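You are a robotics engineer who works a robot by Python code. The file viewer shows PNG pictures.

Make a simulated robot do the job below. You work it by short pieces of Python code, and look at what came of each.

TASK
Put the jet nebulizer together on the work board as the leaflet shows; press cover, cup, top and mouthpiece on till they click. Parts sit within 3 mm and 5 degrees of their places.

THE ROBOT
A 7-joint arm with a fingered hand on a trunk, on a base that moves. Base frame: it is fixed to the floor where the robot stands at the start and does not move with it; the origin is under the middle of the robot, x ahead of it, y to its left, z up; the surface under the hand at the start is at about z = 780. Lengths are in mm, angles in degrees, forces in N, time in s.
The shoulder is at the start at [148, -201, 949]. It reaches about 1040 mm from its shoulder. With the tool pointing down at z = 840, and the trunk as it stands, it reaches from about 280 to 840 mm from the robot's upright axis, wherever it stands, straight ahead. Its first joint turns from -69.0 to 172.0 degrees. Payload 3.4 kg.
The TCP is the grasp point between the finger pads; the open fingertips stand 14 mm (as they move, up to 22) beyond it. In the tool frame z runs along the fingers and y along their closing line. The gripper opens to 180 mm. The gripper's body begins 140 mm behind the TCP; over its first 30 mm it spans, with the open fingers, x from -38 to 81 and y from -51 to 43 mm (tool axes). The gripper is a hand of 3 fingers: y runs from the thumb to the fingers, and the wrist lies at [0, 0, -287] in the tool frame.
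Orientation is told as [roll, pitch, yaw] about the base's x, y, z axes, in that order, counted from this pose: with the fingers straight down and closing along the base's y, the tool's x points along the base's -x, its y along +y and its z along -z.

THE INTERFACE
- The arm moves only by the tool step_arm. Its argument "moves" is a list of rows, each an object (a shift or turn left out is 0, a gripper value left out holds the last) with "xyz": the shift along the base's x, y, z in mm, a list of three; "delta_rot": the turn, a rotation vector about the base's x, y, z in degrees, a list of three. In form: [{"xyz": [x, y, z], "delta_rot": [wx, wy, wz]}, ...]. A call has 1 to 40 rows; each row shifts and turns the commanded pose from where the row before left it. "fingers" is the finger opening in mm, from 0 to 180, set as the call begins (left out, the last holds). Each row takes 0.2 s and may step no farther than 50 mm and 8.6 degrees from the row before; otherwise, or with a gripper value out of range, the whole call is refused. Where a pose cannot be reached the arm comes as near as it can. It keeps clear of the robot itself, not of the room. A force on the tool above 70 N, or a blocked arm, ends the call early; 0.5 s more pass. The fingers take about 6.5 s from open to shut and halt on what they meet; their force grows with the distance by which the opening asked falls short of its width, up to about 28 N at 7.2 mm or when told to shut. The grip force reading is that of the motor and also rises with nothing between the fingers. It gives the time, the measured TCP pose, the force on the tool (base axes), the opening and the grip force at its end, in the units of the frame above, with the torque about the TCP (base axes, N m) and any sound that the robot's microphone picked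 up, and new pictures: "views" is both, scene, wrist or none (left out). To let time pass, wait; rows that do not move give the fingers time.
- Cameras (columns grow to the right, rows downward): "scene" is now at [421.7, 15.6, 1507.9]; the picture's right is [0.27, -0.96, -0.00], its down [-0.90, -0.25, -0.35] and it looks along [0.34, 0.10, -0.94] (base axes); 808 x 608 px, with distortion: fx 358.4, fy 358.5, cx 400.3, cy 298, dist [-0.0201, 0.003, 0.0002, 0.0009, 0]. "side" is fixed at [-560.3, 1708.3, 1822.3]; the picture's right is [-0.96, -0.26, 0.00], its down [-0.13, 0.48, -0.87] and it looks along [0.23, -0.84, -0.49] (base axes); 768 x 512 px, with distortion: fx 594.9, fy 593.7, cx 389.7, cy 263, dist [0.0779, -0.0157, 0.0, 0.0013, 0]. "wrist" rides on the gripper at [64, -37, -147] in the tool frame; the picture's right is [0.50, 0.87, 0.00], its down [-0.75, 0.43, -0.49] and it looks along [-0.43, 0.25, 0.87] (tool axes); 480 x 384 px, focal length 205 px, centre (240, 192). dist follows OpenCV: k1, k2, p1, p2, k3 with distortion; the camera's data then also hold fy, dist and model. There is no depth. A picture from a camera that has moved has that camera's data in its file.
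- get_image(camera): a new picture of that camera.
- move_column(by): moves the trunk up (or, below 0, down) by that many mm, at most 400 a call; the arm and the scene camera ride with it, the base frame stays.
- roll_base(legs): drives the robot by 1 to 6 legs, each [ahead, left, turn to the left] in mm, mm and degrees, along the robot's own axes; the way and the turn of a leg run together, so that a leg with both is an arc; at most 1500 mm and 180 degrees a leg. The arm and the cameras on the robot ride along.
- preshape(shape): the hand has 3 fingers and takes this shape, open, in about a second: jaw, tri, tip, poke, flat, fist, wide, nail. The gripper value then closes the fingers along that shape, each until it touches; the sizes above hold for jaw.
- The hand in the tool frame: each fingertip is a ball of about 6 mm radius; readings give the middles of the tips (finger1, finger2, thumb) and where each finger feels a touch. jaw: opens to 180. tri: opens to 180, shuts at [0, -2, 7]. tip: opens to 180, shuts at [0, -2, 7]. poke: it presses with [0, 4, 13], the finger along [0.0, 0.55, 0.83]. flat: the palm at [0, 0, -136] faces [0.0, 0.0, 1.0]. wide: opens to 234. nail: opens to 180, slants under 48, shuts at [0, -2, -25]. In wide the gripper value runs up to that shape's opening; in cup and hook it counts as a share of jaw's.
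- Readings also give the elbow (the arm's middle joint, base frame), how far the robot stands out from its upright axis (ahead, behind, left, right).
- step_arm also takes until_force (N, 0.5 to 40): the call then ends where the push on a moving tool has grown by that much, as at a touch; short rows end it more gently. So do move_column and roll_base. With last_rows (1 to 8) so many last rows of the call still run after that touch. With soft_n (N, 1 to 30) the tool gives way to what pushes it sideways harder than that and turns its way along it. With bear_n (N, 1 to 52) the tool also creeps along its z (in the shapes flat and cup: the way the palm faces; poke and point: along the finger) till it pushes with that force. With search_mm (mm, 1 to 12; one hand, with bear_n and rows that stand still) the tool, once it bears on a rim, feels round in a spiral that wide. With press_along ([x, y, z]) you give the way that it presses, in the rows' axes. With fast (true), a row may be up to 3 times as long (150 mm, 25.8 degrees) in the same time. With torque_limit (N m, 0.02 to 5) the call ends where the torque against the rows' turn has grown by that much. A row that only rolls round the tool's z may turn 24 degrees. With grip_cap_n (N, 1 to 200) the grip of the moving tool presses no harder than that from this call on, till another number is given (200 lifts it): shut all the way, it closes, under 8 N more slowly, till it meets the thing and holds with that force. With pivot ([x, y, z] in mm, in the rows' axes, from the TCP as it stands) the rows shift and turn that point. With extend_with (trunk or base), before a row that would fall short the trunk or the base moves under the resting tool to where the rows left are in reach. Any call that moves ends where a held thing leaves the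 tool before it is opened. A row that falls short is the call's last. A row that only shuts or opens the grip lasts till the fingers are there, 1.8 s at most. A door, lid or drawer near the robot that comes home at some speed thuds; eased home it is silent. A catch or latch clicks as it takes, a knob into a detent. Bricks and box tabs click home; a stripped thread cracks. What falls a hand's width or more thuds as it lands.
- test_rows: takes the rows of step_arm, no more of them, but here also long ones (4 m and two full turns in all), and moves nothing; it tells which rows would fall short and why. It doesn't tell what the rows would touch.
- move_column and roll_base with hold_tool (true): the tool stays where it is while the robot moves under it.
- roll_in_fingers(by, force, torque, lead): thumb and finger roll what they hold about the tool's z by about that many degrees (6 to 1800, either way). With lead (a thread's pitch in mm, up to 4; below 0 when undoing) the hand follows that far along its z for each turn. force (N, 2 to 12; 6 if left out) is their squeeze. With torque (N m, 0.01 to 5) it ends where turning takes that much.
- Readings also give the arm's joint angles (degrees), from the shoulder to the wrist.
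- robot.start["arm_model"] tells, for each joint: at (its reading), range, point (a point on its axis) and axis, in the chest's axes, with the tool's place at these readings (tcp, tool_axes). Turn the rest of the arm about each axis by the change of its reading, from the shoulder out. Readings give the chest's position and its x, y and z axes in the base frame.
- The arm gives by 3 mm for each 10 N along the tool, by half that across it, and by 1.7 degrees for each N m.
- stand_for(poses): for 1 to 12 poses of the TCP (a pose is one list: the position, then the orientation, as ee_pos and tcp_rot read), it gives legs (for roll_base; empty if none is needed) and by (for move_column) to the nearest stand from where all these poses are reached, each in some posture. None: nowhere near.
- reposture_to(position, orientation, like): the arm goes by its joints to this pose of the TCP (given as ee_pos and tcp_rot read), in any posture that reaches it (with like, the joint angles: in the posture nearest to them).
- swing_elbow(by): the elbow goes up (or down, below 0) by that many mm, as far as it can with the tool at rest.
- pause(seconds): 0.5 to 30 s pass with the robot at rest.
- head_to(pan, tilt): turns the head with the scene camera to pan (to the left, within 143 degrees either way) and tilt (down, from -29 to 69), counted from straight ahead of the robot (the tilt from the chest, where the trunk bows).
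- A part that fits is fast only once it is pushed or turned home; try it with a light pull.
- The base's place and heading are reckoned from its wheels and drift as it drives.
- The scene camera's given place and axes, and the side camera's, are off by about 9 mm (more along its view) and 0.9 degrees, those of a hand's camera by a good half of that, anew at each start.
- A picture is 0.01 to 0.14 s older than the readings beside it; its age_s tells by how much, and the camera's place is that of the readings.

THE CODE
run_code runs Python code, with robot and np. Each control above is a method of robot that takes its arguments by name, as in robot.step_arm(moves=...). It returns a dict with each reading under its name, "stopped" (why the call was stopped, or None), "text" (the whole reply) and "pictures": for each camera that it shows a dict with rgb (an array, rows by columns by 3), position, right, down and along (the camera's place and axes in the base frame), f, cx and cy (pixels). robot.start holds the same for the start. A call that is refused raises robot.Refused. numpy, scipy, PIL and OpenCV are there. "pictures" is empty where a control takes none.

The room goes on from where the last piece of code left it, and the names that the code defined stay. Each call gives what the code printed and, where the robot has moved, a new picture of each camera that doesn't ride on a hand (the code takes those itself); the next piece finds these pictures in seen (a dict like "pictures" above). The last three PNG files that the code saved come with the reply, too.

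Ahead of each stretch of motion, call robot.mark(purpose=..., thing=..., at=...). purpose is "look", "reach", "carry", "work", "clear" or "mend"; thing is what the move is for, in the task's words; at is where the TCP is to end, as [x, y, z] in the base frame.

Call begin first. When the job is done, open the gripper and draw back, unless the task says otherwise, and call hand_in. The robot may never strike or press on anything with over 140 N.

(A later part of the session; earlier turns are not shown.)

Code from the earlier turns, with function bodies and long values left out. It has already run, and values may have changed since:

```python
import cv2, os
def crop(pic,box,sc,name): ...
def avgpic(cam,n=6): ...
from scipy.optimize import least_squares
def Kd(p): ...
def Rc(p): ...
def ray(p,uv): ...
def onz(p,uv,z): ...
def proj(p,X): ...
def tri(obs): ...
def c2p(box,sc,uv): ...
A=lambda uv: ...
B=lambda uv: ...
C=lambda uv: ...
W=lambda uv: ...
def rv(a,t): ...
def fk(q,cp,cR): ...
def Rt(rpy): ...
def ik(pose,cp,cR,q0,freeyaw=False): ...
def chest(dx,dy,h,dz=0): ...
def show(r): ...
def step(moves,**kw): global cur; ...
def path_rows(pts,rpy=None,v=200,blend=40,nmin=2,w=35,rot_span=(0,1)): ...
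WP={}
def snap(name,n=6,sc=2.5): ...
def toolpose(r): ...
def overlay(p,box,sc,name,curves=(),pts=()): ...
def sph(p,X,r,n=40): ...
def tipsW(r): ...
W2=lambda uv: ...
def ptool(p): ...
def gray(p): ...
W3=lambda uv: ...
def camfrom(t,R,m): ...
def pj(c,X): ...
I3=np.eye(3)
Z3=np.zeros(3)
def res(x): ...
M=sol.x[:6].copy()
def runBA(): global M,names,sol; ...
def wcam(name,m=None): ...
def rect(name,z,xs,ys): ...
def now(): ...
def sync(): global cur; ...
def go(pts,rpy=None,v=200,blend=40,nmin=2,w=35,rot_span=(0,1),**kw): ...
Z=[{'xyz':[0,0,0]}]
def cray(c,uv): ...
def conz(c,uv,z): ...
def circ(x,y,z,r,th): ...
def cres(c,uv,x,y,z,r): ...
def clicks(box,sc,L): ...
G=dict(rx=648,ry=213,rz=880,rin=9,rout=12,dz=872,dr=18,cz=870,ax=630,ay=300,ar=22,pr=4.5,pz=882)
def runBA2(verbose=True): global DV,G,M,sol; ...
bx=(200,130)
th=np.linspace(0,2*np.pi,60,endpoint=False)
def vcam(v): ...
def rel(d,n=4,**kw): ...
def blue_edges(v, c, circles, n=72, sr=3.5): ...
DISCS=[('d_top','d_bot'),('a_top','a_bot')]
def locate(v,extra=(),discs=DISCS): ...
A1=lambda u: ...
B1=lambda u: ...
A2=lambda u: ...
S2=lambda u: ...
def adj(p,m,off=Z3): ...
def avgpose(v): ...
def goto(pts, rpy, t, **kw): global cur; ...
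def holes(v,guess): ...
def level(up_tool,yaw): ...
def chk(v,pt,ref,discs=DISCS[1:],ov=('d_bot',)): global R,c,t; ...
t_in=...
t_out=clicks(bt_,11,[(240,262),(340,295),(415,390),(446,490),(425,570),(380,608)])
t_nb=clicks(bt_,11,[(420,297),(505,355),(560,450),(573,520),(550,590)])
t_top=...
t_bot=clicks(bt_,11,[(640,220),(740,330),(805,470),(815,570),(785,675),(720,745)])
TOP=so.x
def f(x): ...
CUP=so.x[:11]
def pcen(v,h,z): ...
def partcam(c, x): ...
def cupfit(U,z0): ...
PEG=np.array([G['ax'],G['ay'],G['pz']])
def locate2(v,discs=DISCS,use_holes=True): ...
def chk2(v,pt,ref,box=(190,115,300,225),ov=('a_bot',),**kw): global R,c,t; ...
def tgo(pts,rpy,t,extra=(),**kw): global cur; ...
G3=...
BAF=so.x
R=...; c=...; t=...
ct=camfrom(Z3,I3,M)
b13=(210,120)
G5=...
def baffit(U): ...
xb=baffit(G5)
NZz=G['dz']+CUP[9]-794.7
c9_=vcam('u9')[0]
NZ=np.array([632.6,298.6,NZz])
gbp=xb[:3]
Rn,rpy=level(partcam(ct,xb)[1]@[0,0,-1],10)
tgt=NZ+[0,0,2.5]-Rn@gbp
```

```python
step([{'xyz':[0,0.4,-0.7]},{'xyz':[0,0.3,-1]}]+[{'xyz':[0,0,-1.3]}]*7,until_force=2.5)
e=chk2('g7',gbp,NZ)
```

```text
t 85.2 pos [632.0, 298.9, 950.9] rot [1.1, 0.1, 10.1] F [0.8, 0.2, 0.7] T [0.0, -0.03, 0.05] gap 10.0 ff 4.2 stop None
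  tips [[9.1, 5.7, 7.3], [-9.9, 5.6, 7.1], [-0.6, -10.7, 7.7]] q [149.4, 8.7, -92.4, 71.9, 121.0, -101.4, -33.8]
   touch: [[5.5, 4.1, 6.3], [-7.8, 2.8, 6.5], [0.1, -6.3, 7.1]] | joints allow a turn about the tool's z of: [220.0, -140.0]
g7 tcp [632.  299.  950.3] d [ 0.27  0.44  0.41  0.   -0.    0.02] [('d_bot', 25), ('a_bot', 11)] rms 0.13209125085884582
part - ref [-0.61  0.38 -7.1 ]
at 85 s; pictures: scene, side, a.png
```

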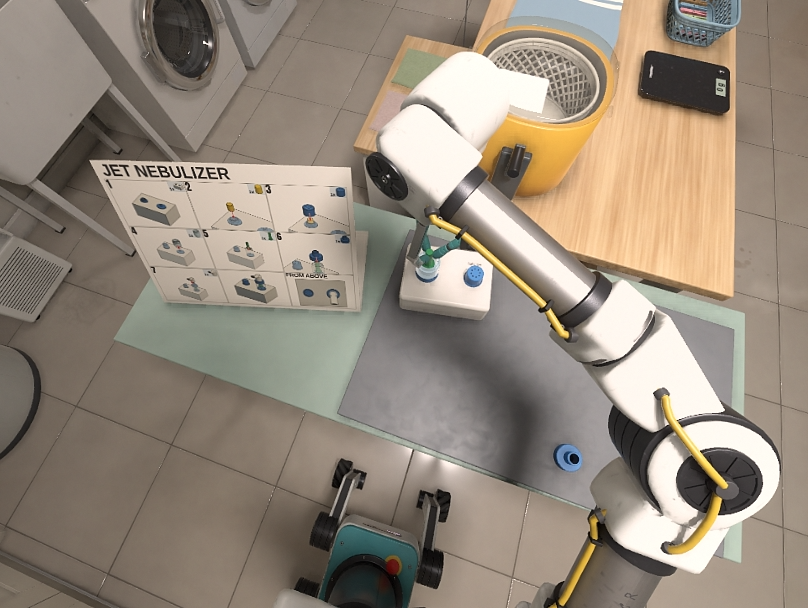

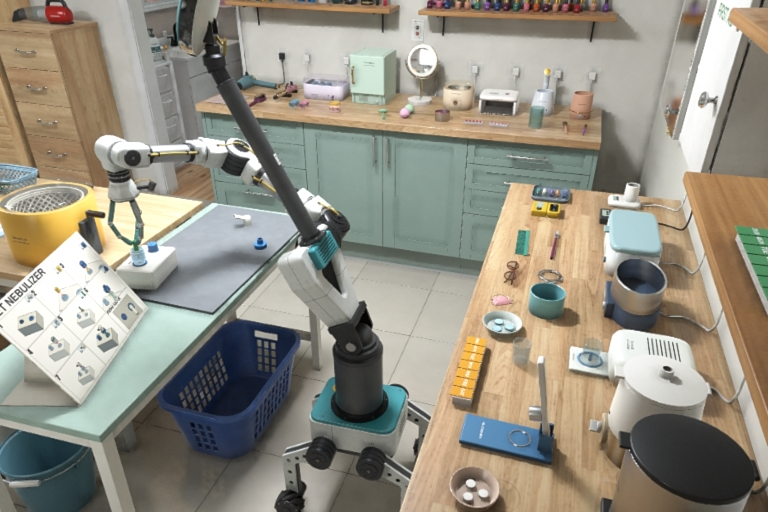

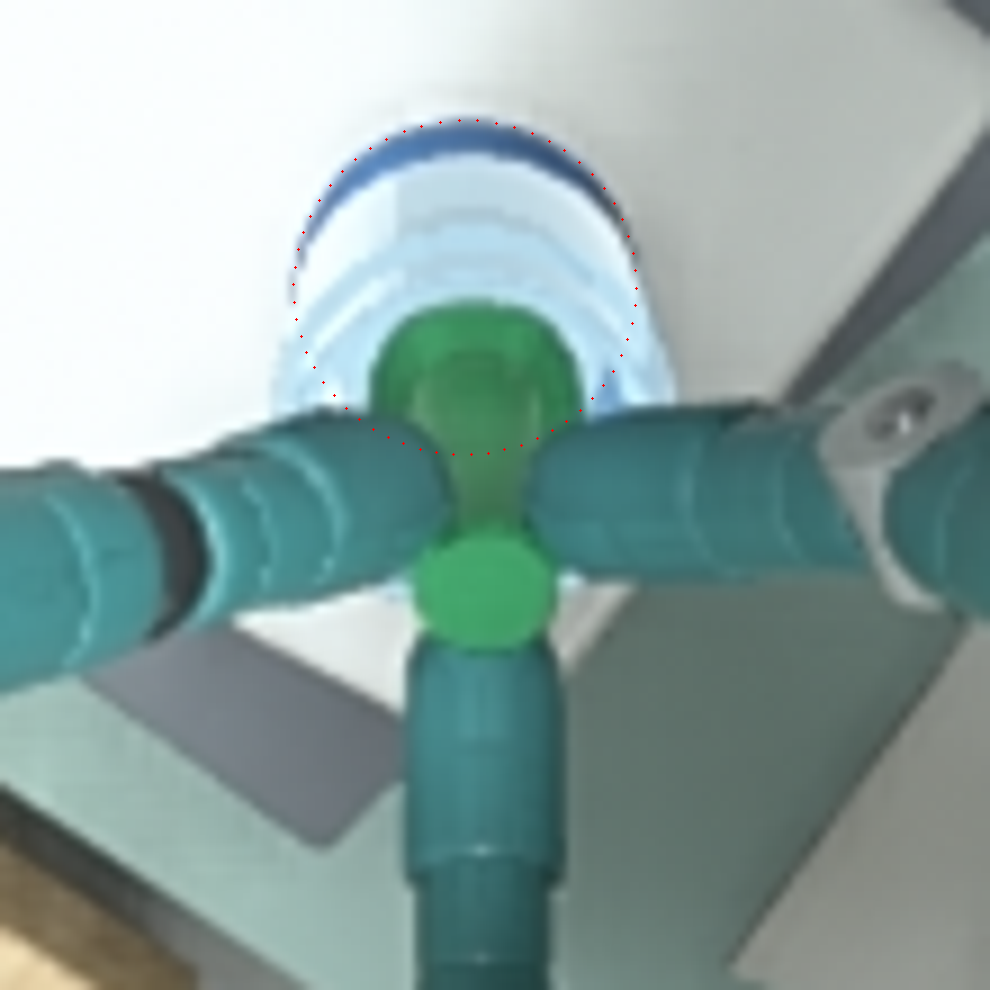

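```python
step([{'xyz':[0.06,-0.04,-3]}]*5+[{'xyz':[0,0,-1.3]}]*5,until_force=3)
e=chk2('g8',gbp,NZ)
```

```text
t 87.6 pos [634.0, 297.8, 932.4] rot [1.2, 0.4, 10.1] F [-1.2, 0.1, 1.6] T [0.02, 0.02, 0.0] gap 11.0 ff 5.7 stop stopped in row 9: the force on the tool changed by as much as was asked; the commanded pose now lies on the row's line, as far along as the tool got
  tips [[9.7, 4.7, 7.0], [-9.4, 5.9, 7.0], [-0.6, -10.7, 7.7]] q [148.9, 9.4, -94.0, 74.0, 121.0, -99.2, -33.5]
   touch: [[5.9, 3.0, 7.3], [-6.0, 2.9, 7.0], [0.1, -6.3, 7.3]] | joints allow a turn about the tool's z of: [230.0, -140.0] | stopped in row 9: the force on the tool changed by as much as was asked; the commanded pose now lies on the row's line, as far along as the tool got
g8 tcp [633.3  298.69 932.62] d [-0.87  0.39 -0.49  0.01  0.02 -0.03] [('d_bot', 25), ('a_bot', 16)] rms 0.128584010234368
part - ref [  0.6    0.09 -24.79]
at 88 s; pictures: scene, side, a.png
```

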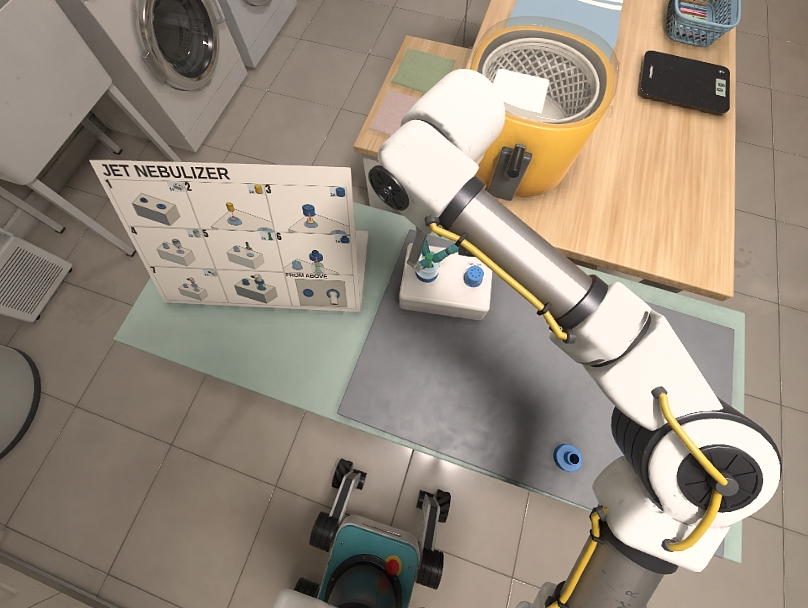

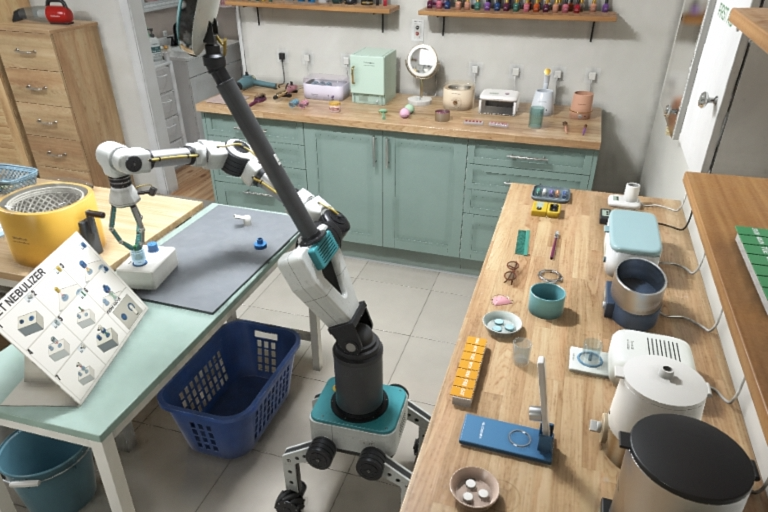

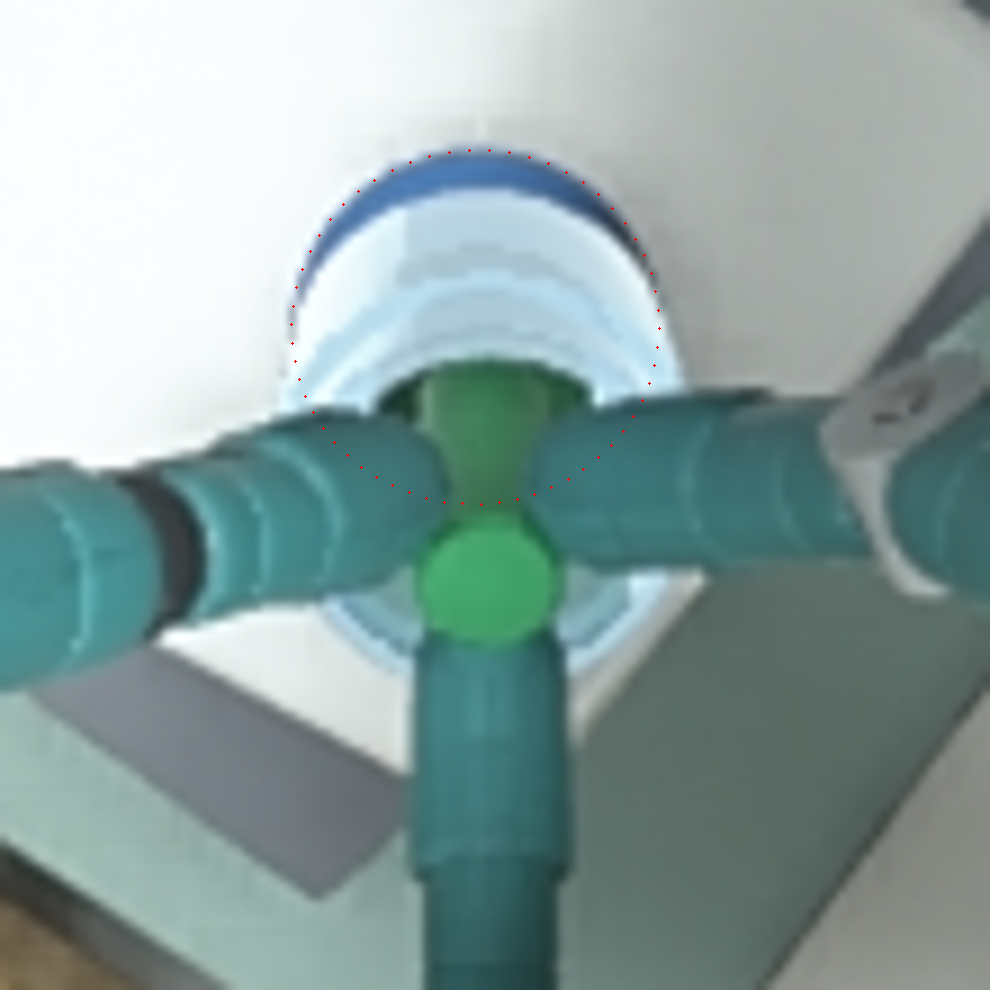

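```python
robot.mark(purpose='clear',thing='baffle',at=[633,298,960])
step([{'xyz':[-0.1,0,0.3]}]*3,fingers=21)
e=chk2('g9',gbp,NZ); os.rename('a.png','b.png')
print('baffle top if on axis:')
overlay(WP['g9'],(210,130,280,200),14,'a.png',[pj(c,circ(NZ[0],NZ[1],z,BAF[3],th)) for z in (931.5,)])
```

```text
t 90.0 pos [631.5, 298.2, 934.1] rot [1.0, 0.2, 9.9] F [1.2, -0.4, 5.0] T [-0.1, 0.02, 0.01] gap 20.4 ff 0.0 stop None
  tips [[14.2, 7.6, 7.7], [-12.6, 7.8, 6.3], [0.1, -15.3, 6.8]] q [149.0, 9.6, -93.9, 74.3, 121.0, -99.3, -33.2]
   touch: [-, -, [-1.4, -17.7, 13.7]] | joints allow a turn about the tool's z of: [220.0, -140.0]
g9 tcp [632.12 298.04 934.66] d [ 0.19  0.35 -0.62 -0.   -0.01  0.02] [('d_bot', 25), ('a_bot', 15)] rms 0.1248147971406013
part - ref [ -0.4   -0.6  -22.75]
baffle top if on axis:
at 90 s; pictures: scene, side, b.png, a.png
```

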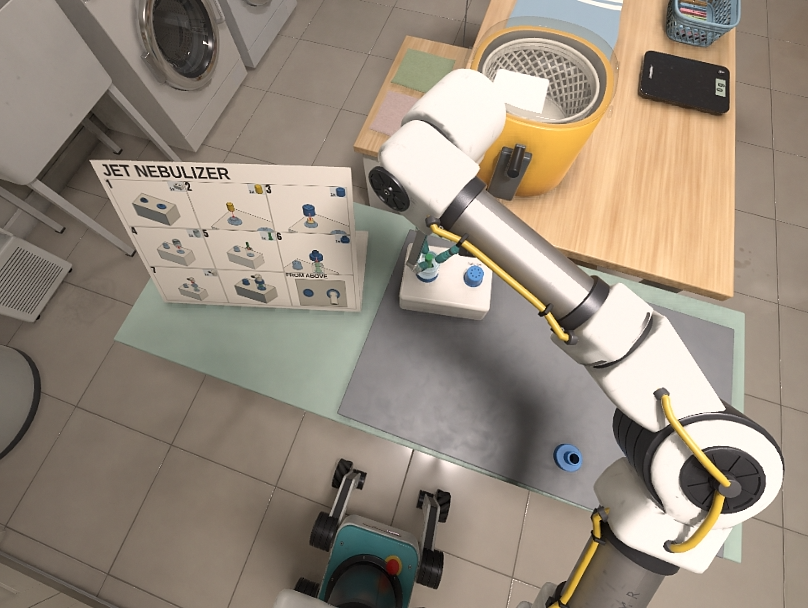

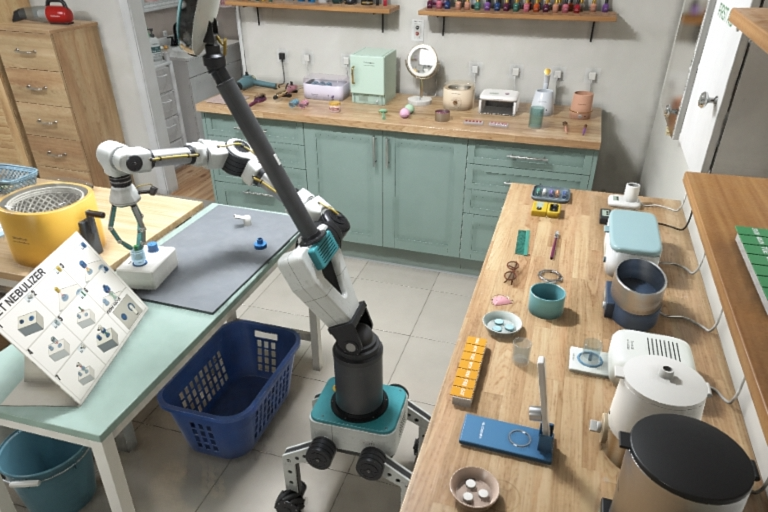

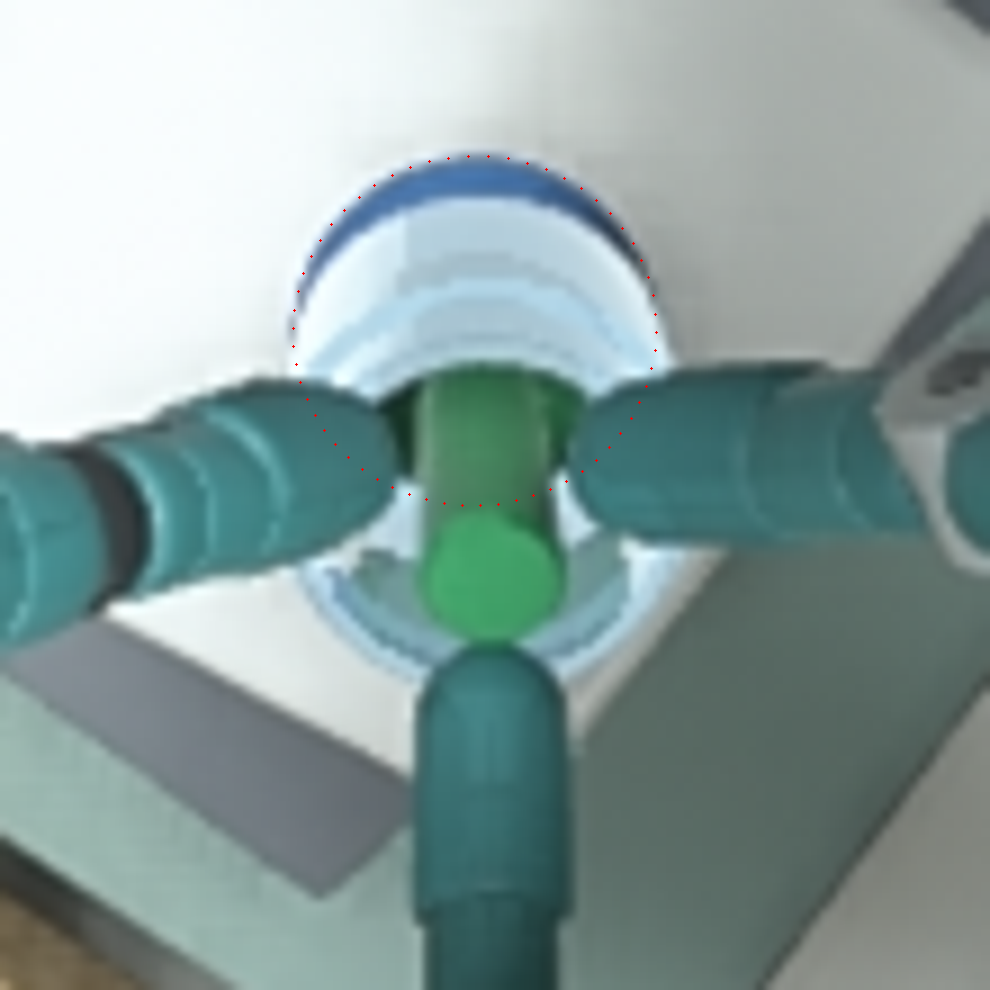

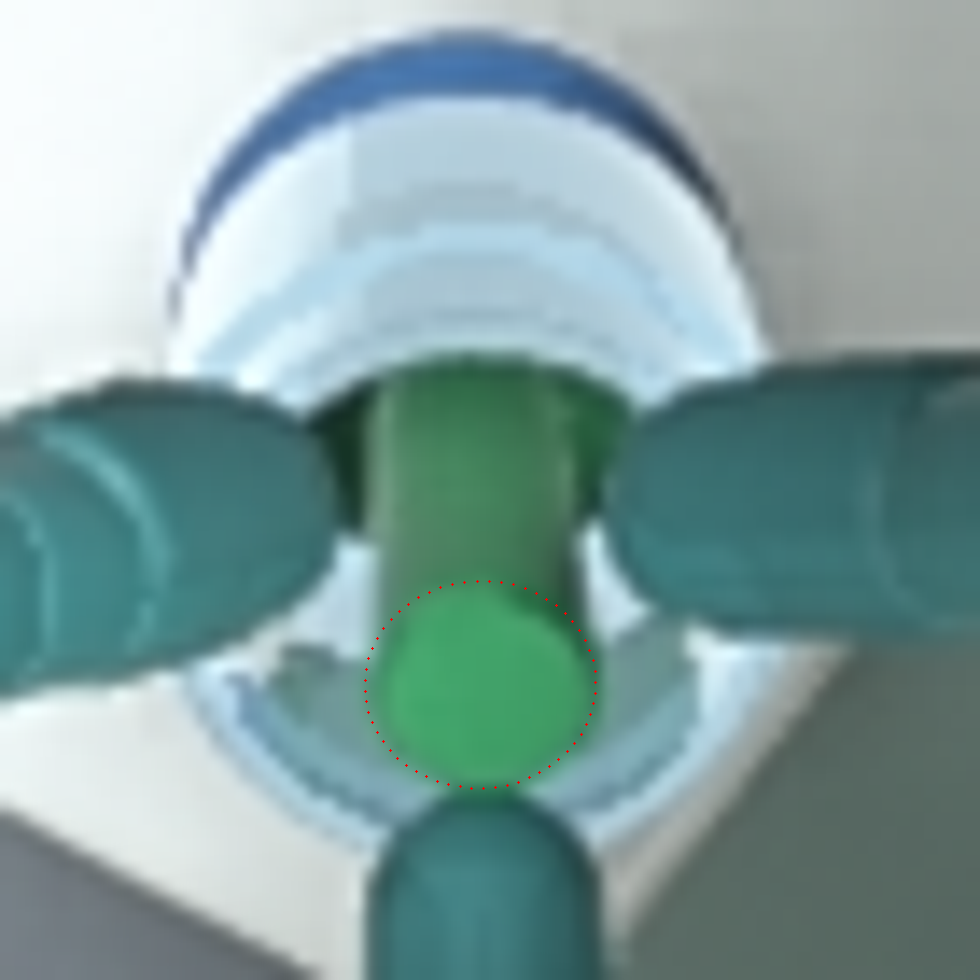

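```python
goto([[632.5,298.3,965]],[0,0,10],t,v=100)
e=chk2('g10',Z3,NZ); os.rename('a.png','b.png')
robot.mark(purpose='reach',thing='top',at=[385,-32,824])
if tgo([[615,275,968],[385.1,-32.1,890],[385.1,-32.1,856]],[0,0,10],t,v=220,blend=30,fingers=42,extra=[{'xyz':[0,0,-16]}]*2):
    p=snap('t1'); crop(p,(190,115,300,225),9,'a.png'); c,t,R=avgpose('t1'); print(t)
```

```text
t 91.1 pos [632.2, 299.4, 963.4] rot [0.5, 0.2, 10.1] F [-0.4, -0.1, -0.1] T [0.0, -0.01, -0.01] gap 21.2 ff 0.2 stop None
  tips [[14.9, 8.0, 6.9], [-14.5, 9.2, 6.7], [-0.2, -16.7, 7.9]] q [150.3, 7.6, -92.1, 69.7, 121.2, -103.0, -34.5]
   joints allow a turn about the tool's z of: [220.0, -140.0]
   settled [631.79 299.25 963.45] [ 0.51  0.17 10.1 ]
g10 tcp [631.54 299.64 963.34] d [-0.25  0.4  -0.11  0.01  0.02 -0.01] [('d_bot', 31), ('a_bot', 8)] rms 0.1452018095513444
part - ref [-1.06  1.04 51.05]
t 94.9 pos [386.6, -33.4, 854.5] rot [0.2, 0.2, 10.0] F [0.6, 0.7, -0.1] T [0.02, -0.01, 0.02] gap 41.2 ff 0.2 stop None
  tips [[23.7, 13.9, 7.8], [-23.8, 13.4, 8.0], [0.8, -26.8, 7.0]] q [152.0, 74.1, -85.3, 139.1, 126.9, -107.0, -28.6]
   joints allow a turn about the tool's z of: [200.0, -140.0]
   settled [386.65 -34.52 854.29] [ 0.03  0.2  10.06]
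[386.62 -33.96 854.4 ]
at 95 s; pictures: scene, side, b.png, w_t1.png, a.png
```

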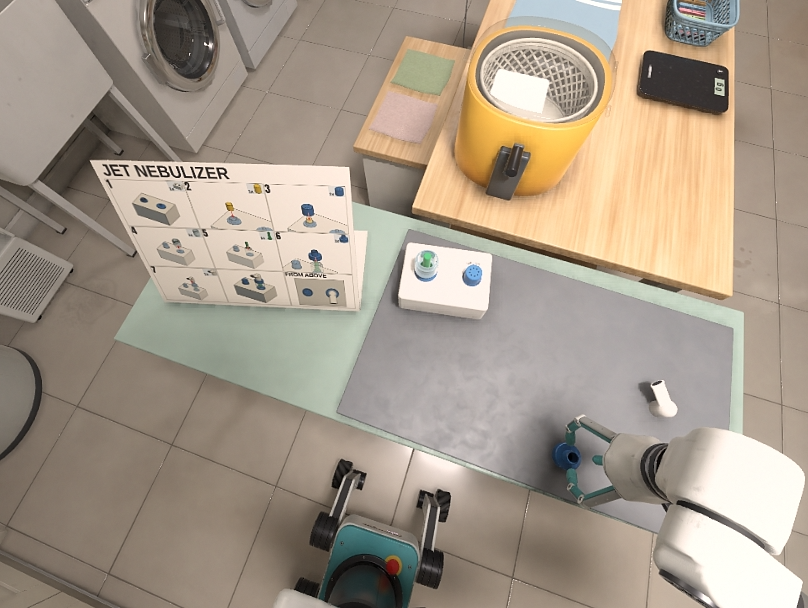

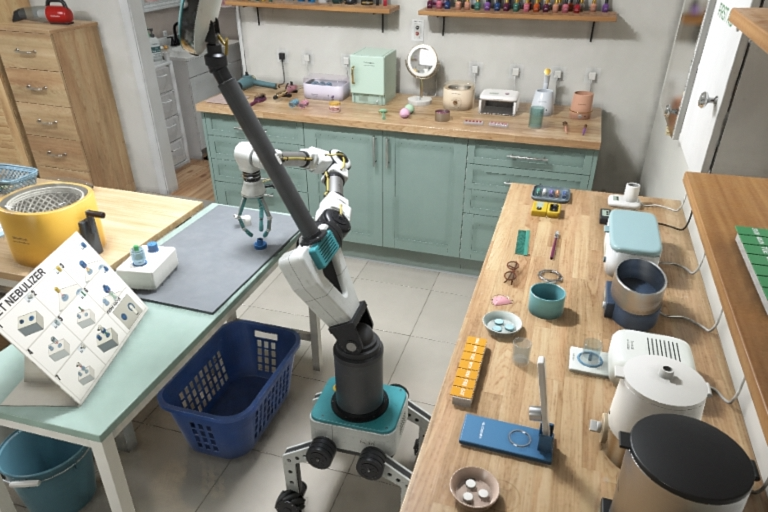

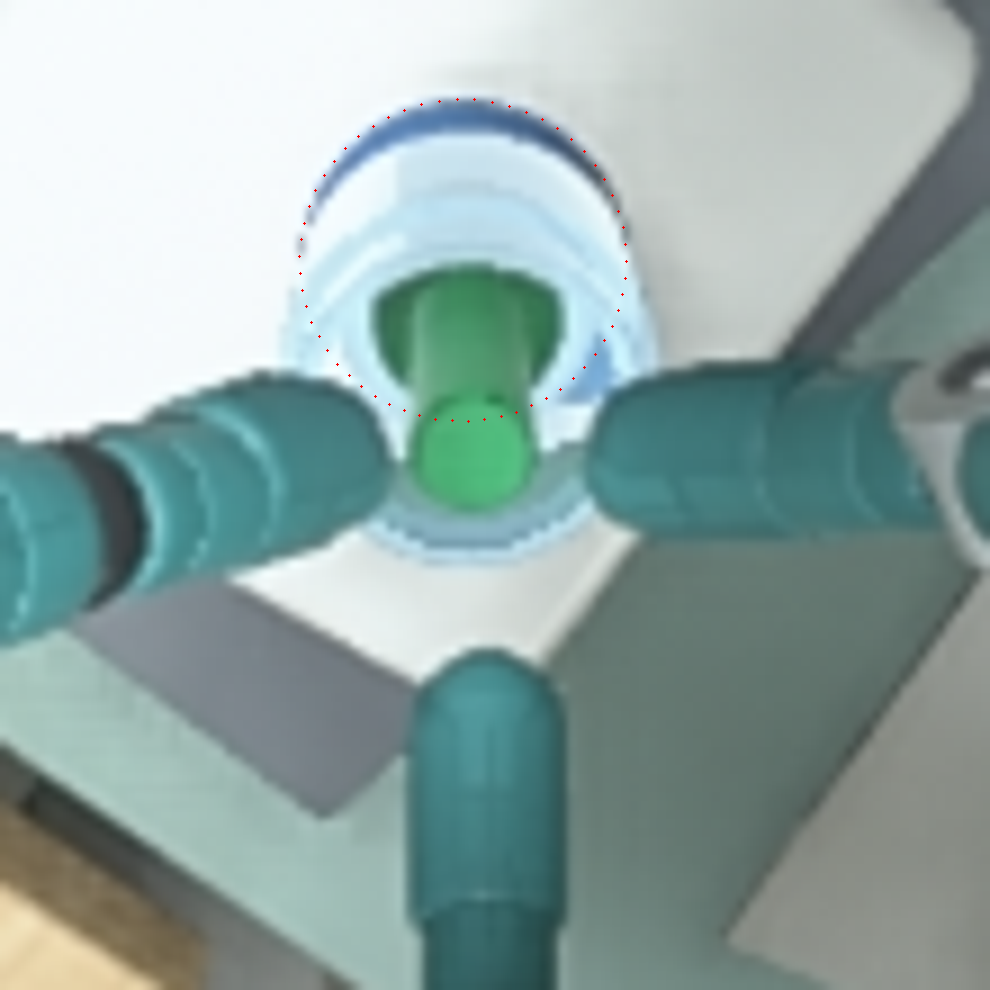

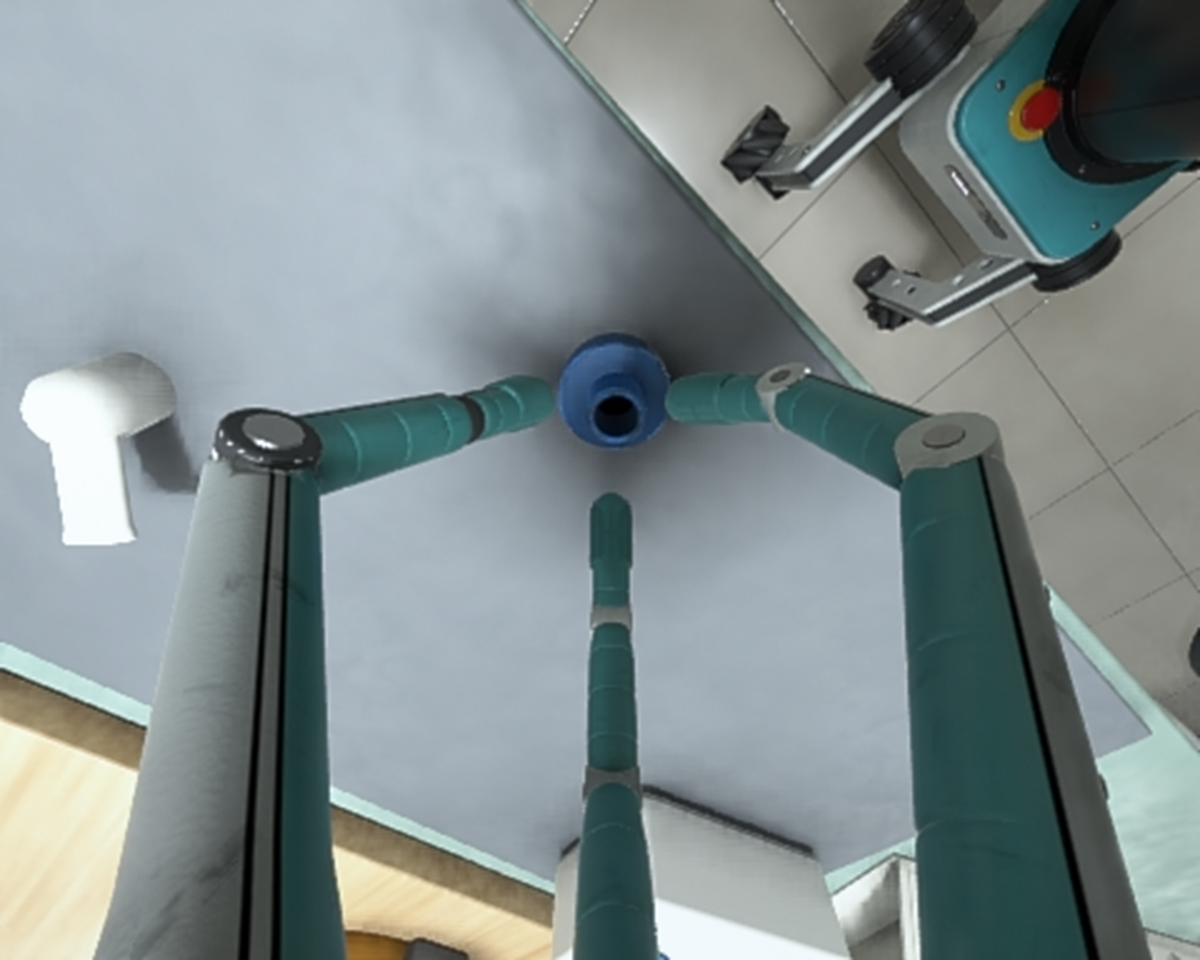

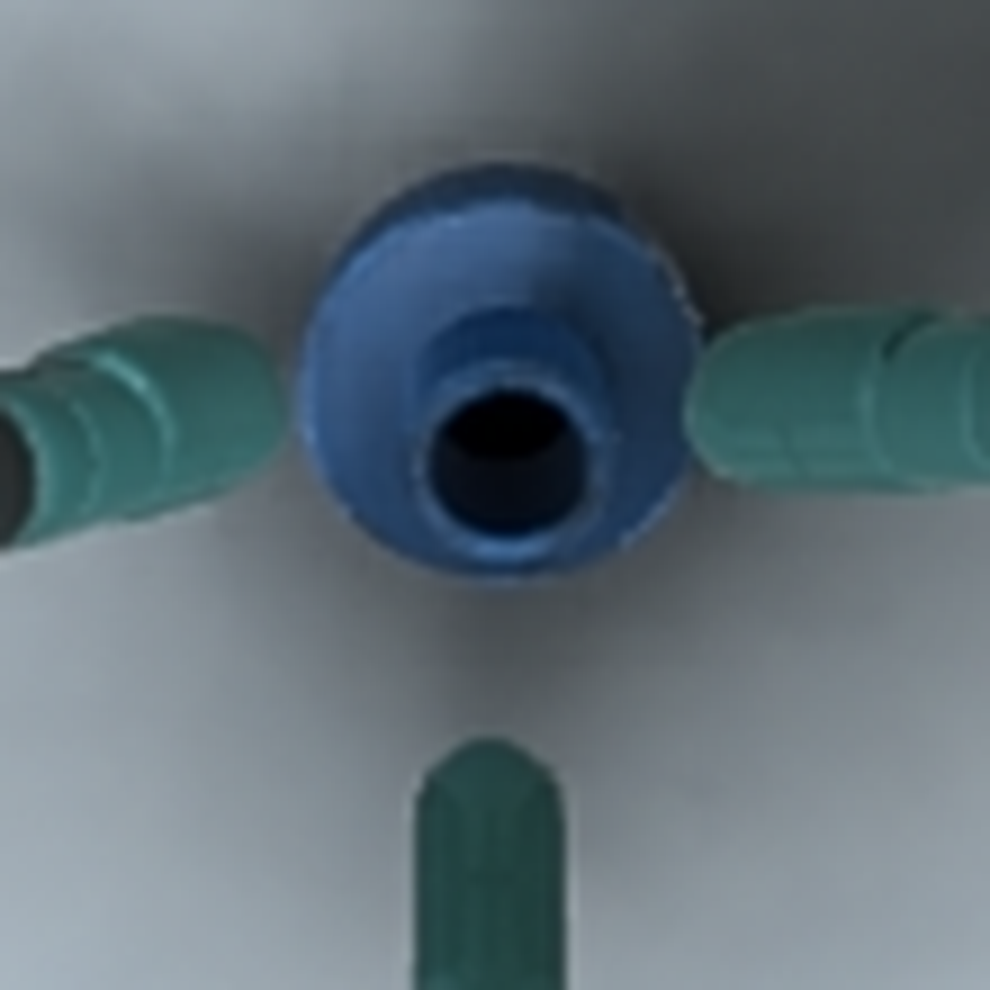

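```python
b15=(190,115)
T1=dict(rin=clicks(b15,9,[(429,462),(452,408),(508,386),(564,408),(587,462),(564,515),(508,537),(452,515)]),
deck=clicks(b15,9,[(298,400),(335,283),(420,212),(505,196),(590,213),(670,283),(660,515),(590,565),(505,582),(420,565),(335,500)]),
bot=clicks(b15,9,[(370,212),(435,172),(503,160),(570,172),(630,208)]))
cu=vcam('u1')[0]
def f(x):
    X,Y,z1,ri,ro,z2,r2=x[:7]; c1=(cu[0]+x[7:10],cu[1])
    return np.r_[cres(c1,t_in,X,Y,z1,ri),cres(c1,t_out,X,Y,z1,ro),cres(c1,t_nb,X,Y,z2,ro),cres(c1,t_top,X,Y,z2,r2),cres(c1,t_bot,X,Y,794.7,r2),cres(c,T1['rin'],X,Y,z1,ri),cres(c,T1['deck'],X,Y,z2,r2),cres(c,T1['bot'],X,Y,794.7,r2),x[7:10]*.5]
so=least_squares(f,np.r_[TOP,0,0,0]); TOP=so.x[:7]; print(so.x)
if tgo([[TOP[0],TOP[1]-.6,845],[TOP[0],TOP[1]-.6,825]],[0,0,10],t,v=60,blend=8,fingers=34):
    p=snap('t2'); os.remove('w_t2.png'); crop(p,(200,130,290,215),12,'a.png'); c,t,R=avgpose('t2'); print(t)
```

```text
[384.82 -32.64 827.28   8.22  10.94 809.14  22.5    0.2   -0.08   0.08]
t 96.0 pos [385.2, -32.3, 825.2] rot [-0.4, -0.1, 10.0] F [-0.4, -0.1, 0.5] T [0.0, -0.01, -0.01] gap 34.2 ff 0.1 stop None
  tips [[20.6, 11.1, 7.5], [-20.0, 12.0, 7.4], [-0.2, -23.5, 6.7]] q [149.0, 75.5, -86.2, 142.8, 123.1, -104.3, -28.0]
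   joints allow a turn about the tool's z of: [200.0, -140.0]
   settled [386.13 -31.33 825.81] [-0.29 -0.18 10.1 ]
[385.66 -31.81 825.51]
at 96 s; pictures: scene, side, a.png
```

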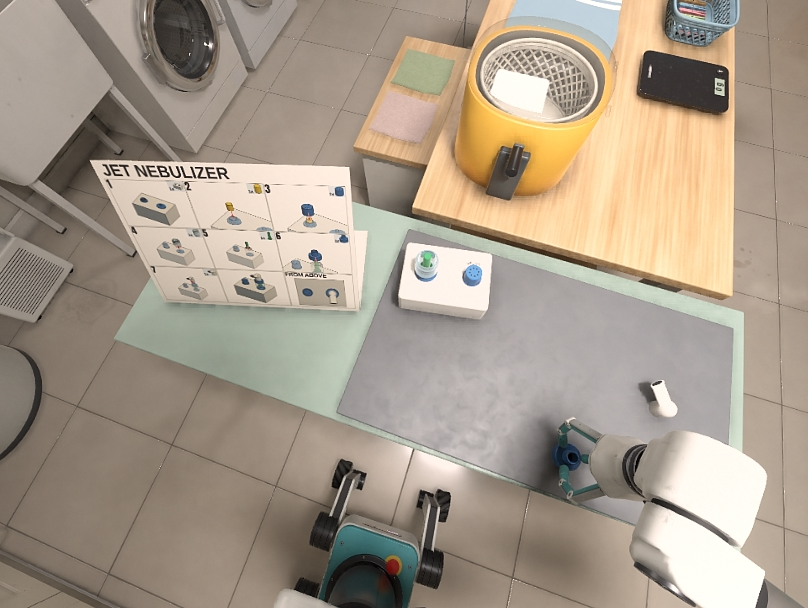

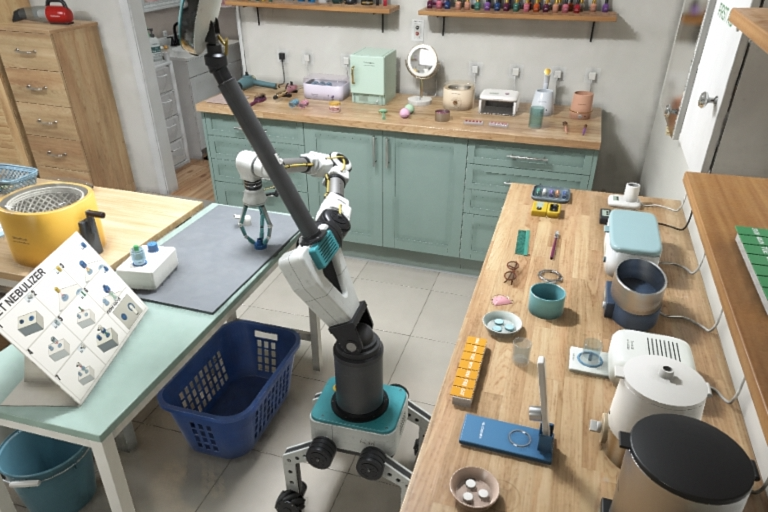

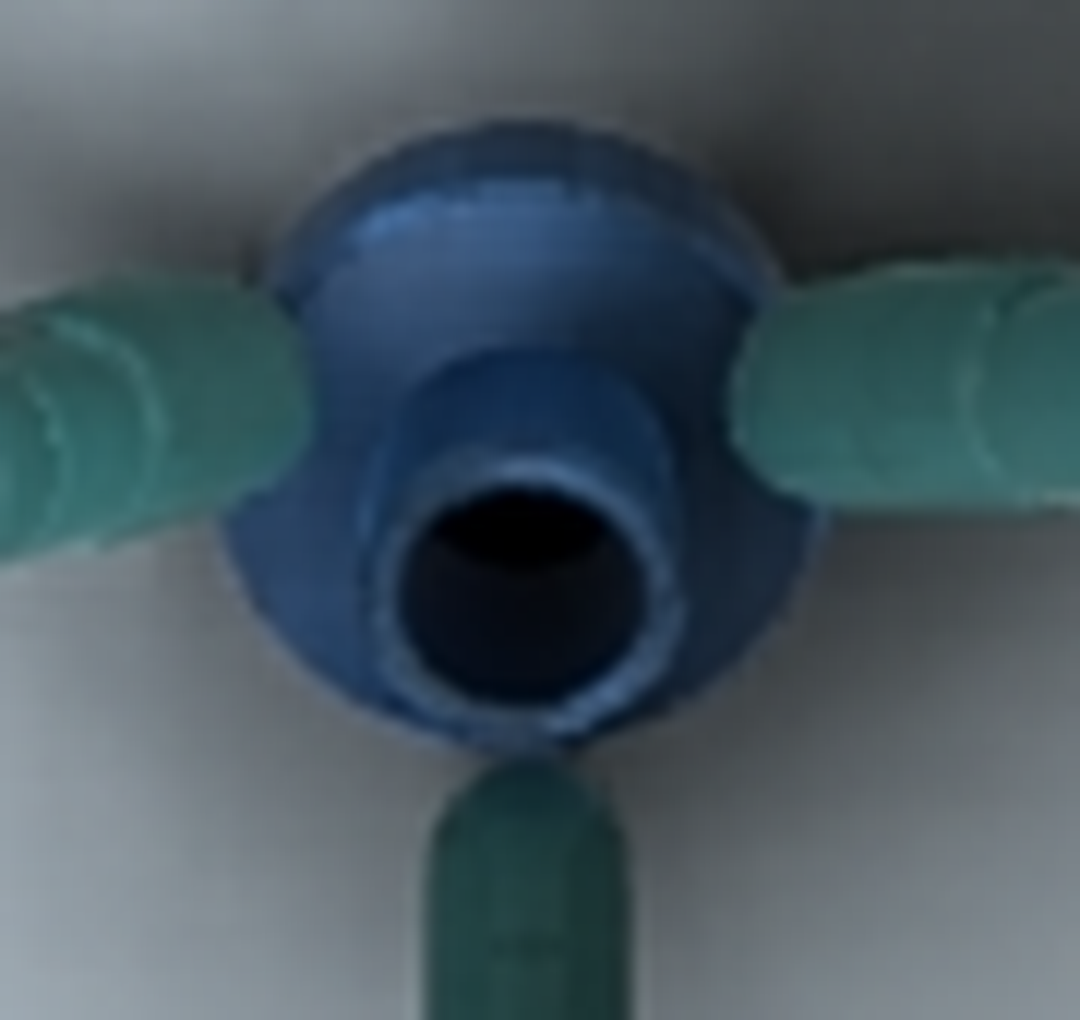

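```python
T2=dict(rin=clicks(bx,12,[(401,598),(437,517),(525,484),(613,517),(649,598),(612,677),(523,709),(436,677)]),
deck=clicks(bx,12,[(218,520),(265,625),(380,722),(665,722),(780,620),(826,520),(520,180),(400,205),(645,205)]),
bot=clicks(bx,12,[(300,222),(400,145),(522,117),(645,145),(745,222)]))
def topfit(U,z0):
    X,Y,z1,ri,ro,z2,r2=TOP
    def f(x):
        c,_=partcam(ct,x); h=lambda z:-(z-794.7)
        return np.r_[cres(c,U['rin'],0,0,h(z1),ri),cres(c,U['deck'],0,0,h(z2),r2),cres(c,U['bot'],0,0,0,r2),(x[2]-z0)*3]
    return least_squares(f,[0,0,z0,0,0]).x
print('free',topfit(T2,30.8))
r=step(Z*5,fingers=0,grip_cap_n=14)
p=snap('t3'); os.remove('w_t3.png'); c,t,R=avgpose('t3')
if 15<r['finger_gap']<24 and "-," not in r['text'].split('touch:')[1].split('\n')[0]:
    robot.mark(purpose='carry',thing='top',at=[632.6,298.4,944])
    if tgo([[385.6,-32,885],[595,245,984],[632.6,298.3,984],[632.6,298.3,969]],[0,0,10],t,v=190,blend=30):
        p=snap('t4'); crop(p,(200,115,290,205),12,'a.png'); locate2('t4',discs=DISCS[:1]); c,t,R=vcam('t4'); print(t)
```

```text
free [ 0.88 -1.16 30.81  0.53  0.52]
t 98.0 pos [385.2, -32.2, 825.4] rot [-0.4, -0.1, 10.0] F [-0.4, 0.6, 0.3] T [0.0, 0.06, 0.02] gap 19.4 ff 9.4 stop None
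  tips [[12.7, 7.7, 7.0], [-10.5, 6.9, 6.3], [0.0, -14.8, 6.4]] q [149.0, 75.5, -86.2, 142.8, 123.1, -104.3, -28.0]
   mean force: [0.1, -0.03, 0.13] | touch: [[10.0, 5.4, 7.3], [-7.6, 5.4, 7.1], [0.2, -12.4, 5.6]] | joints allow a turn about the tool's z of: [200.0, -140.0]
t 101.7 pos [631.1, 297.1, 970.1] rot [0.0, 0.3, 10.1] F [-0.3, 0.6, 0.3] T [-0.01, 0.02, -0.01] gap 19.5 ff 10.1 stop None
  tips [[12.9, 7.4, 7.4], [-10.5, 6.9, 6.3], [0.0, -14.8, 6.4]] q [148.0, 7.5, -87.3, 69.2, 117.6, -106.6, -33.2]
   touch: [[9.8, 4.7, 6.2], [-7.9, 5.2, 6.8], [-0.4, -12.2, 6.2]] | joints allow a turn about the tool's z of: [220.0, -140.0]
   settled [631.1  297.69 971.01] [ 0.11  0.14 10.14]
t4 tcp [631.3  297.81 970.71] d [ 0.2   0.12 -0.31  0.01 -0.01  0.01] [('d_bot', 29)] rms 0.12371922119761052
[631.3  297.81 970.71]
at 102 s; pictures: scene, side, w_t4.png, a.png
```

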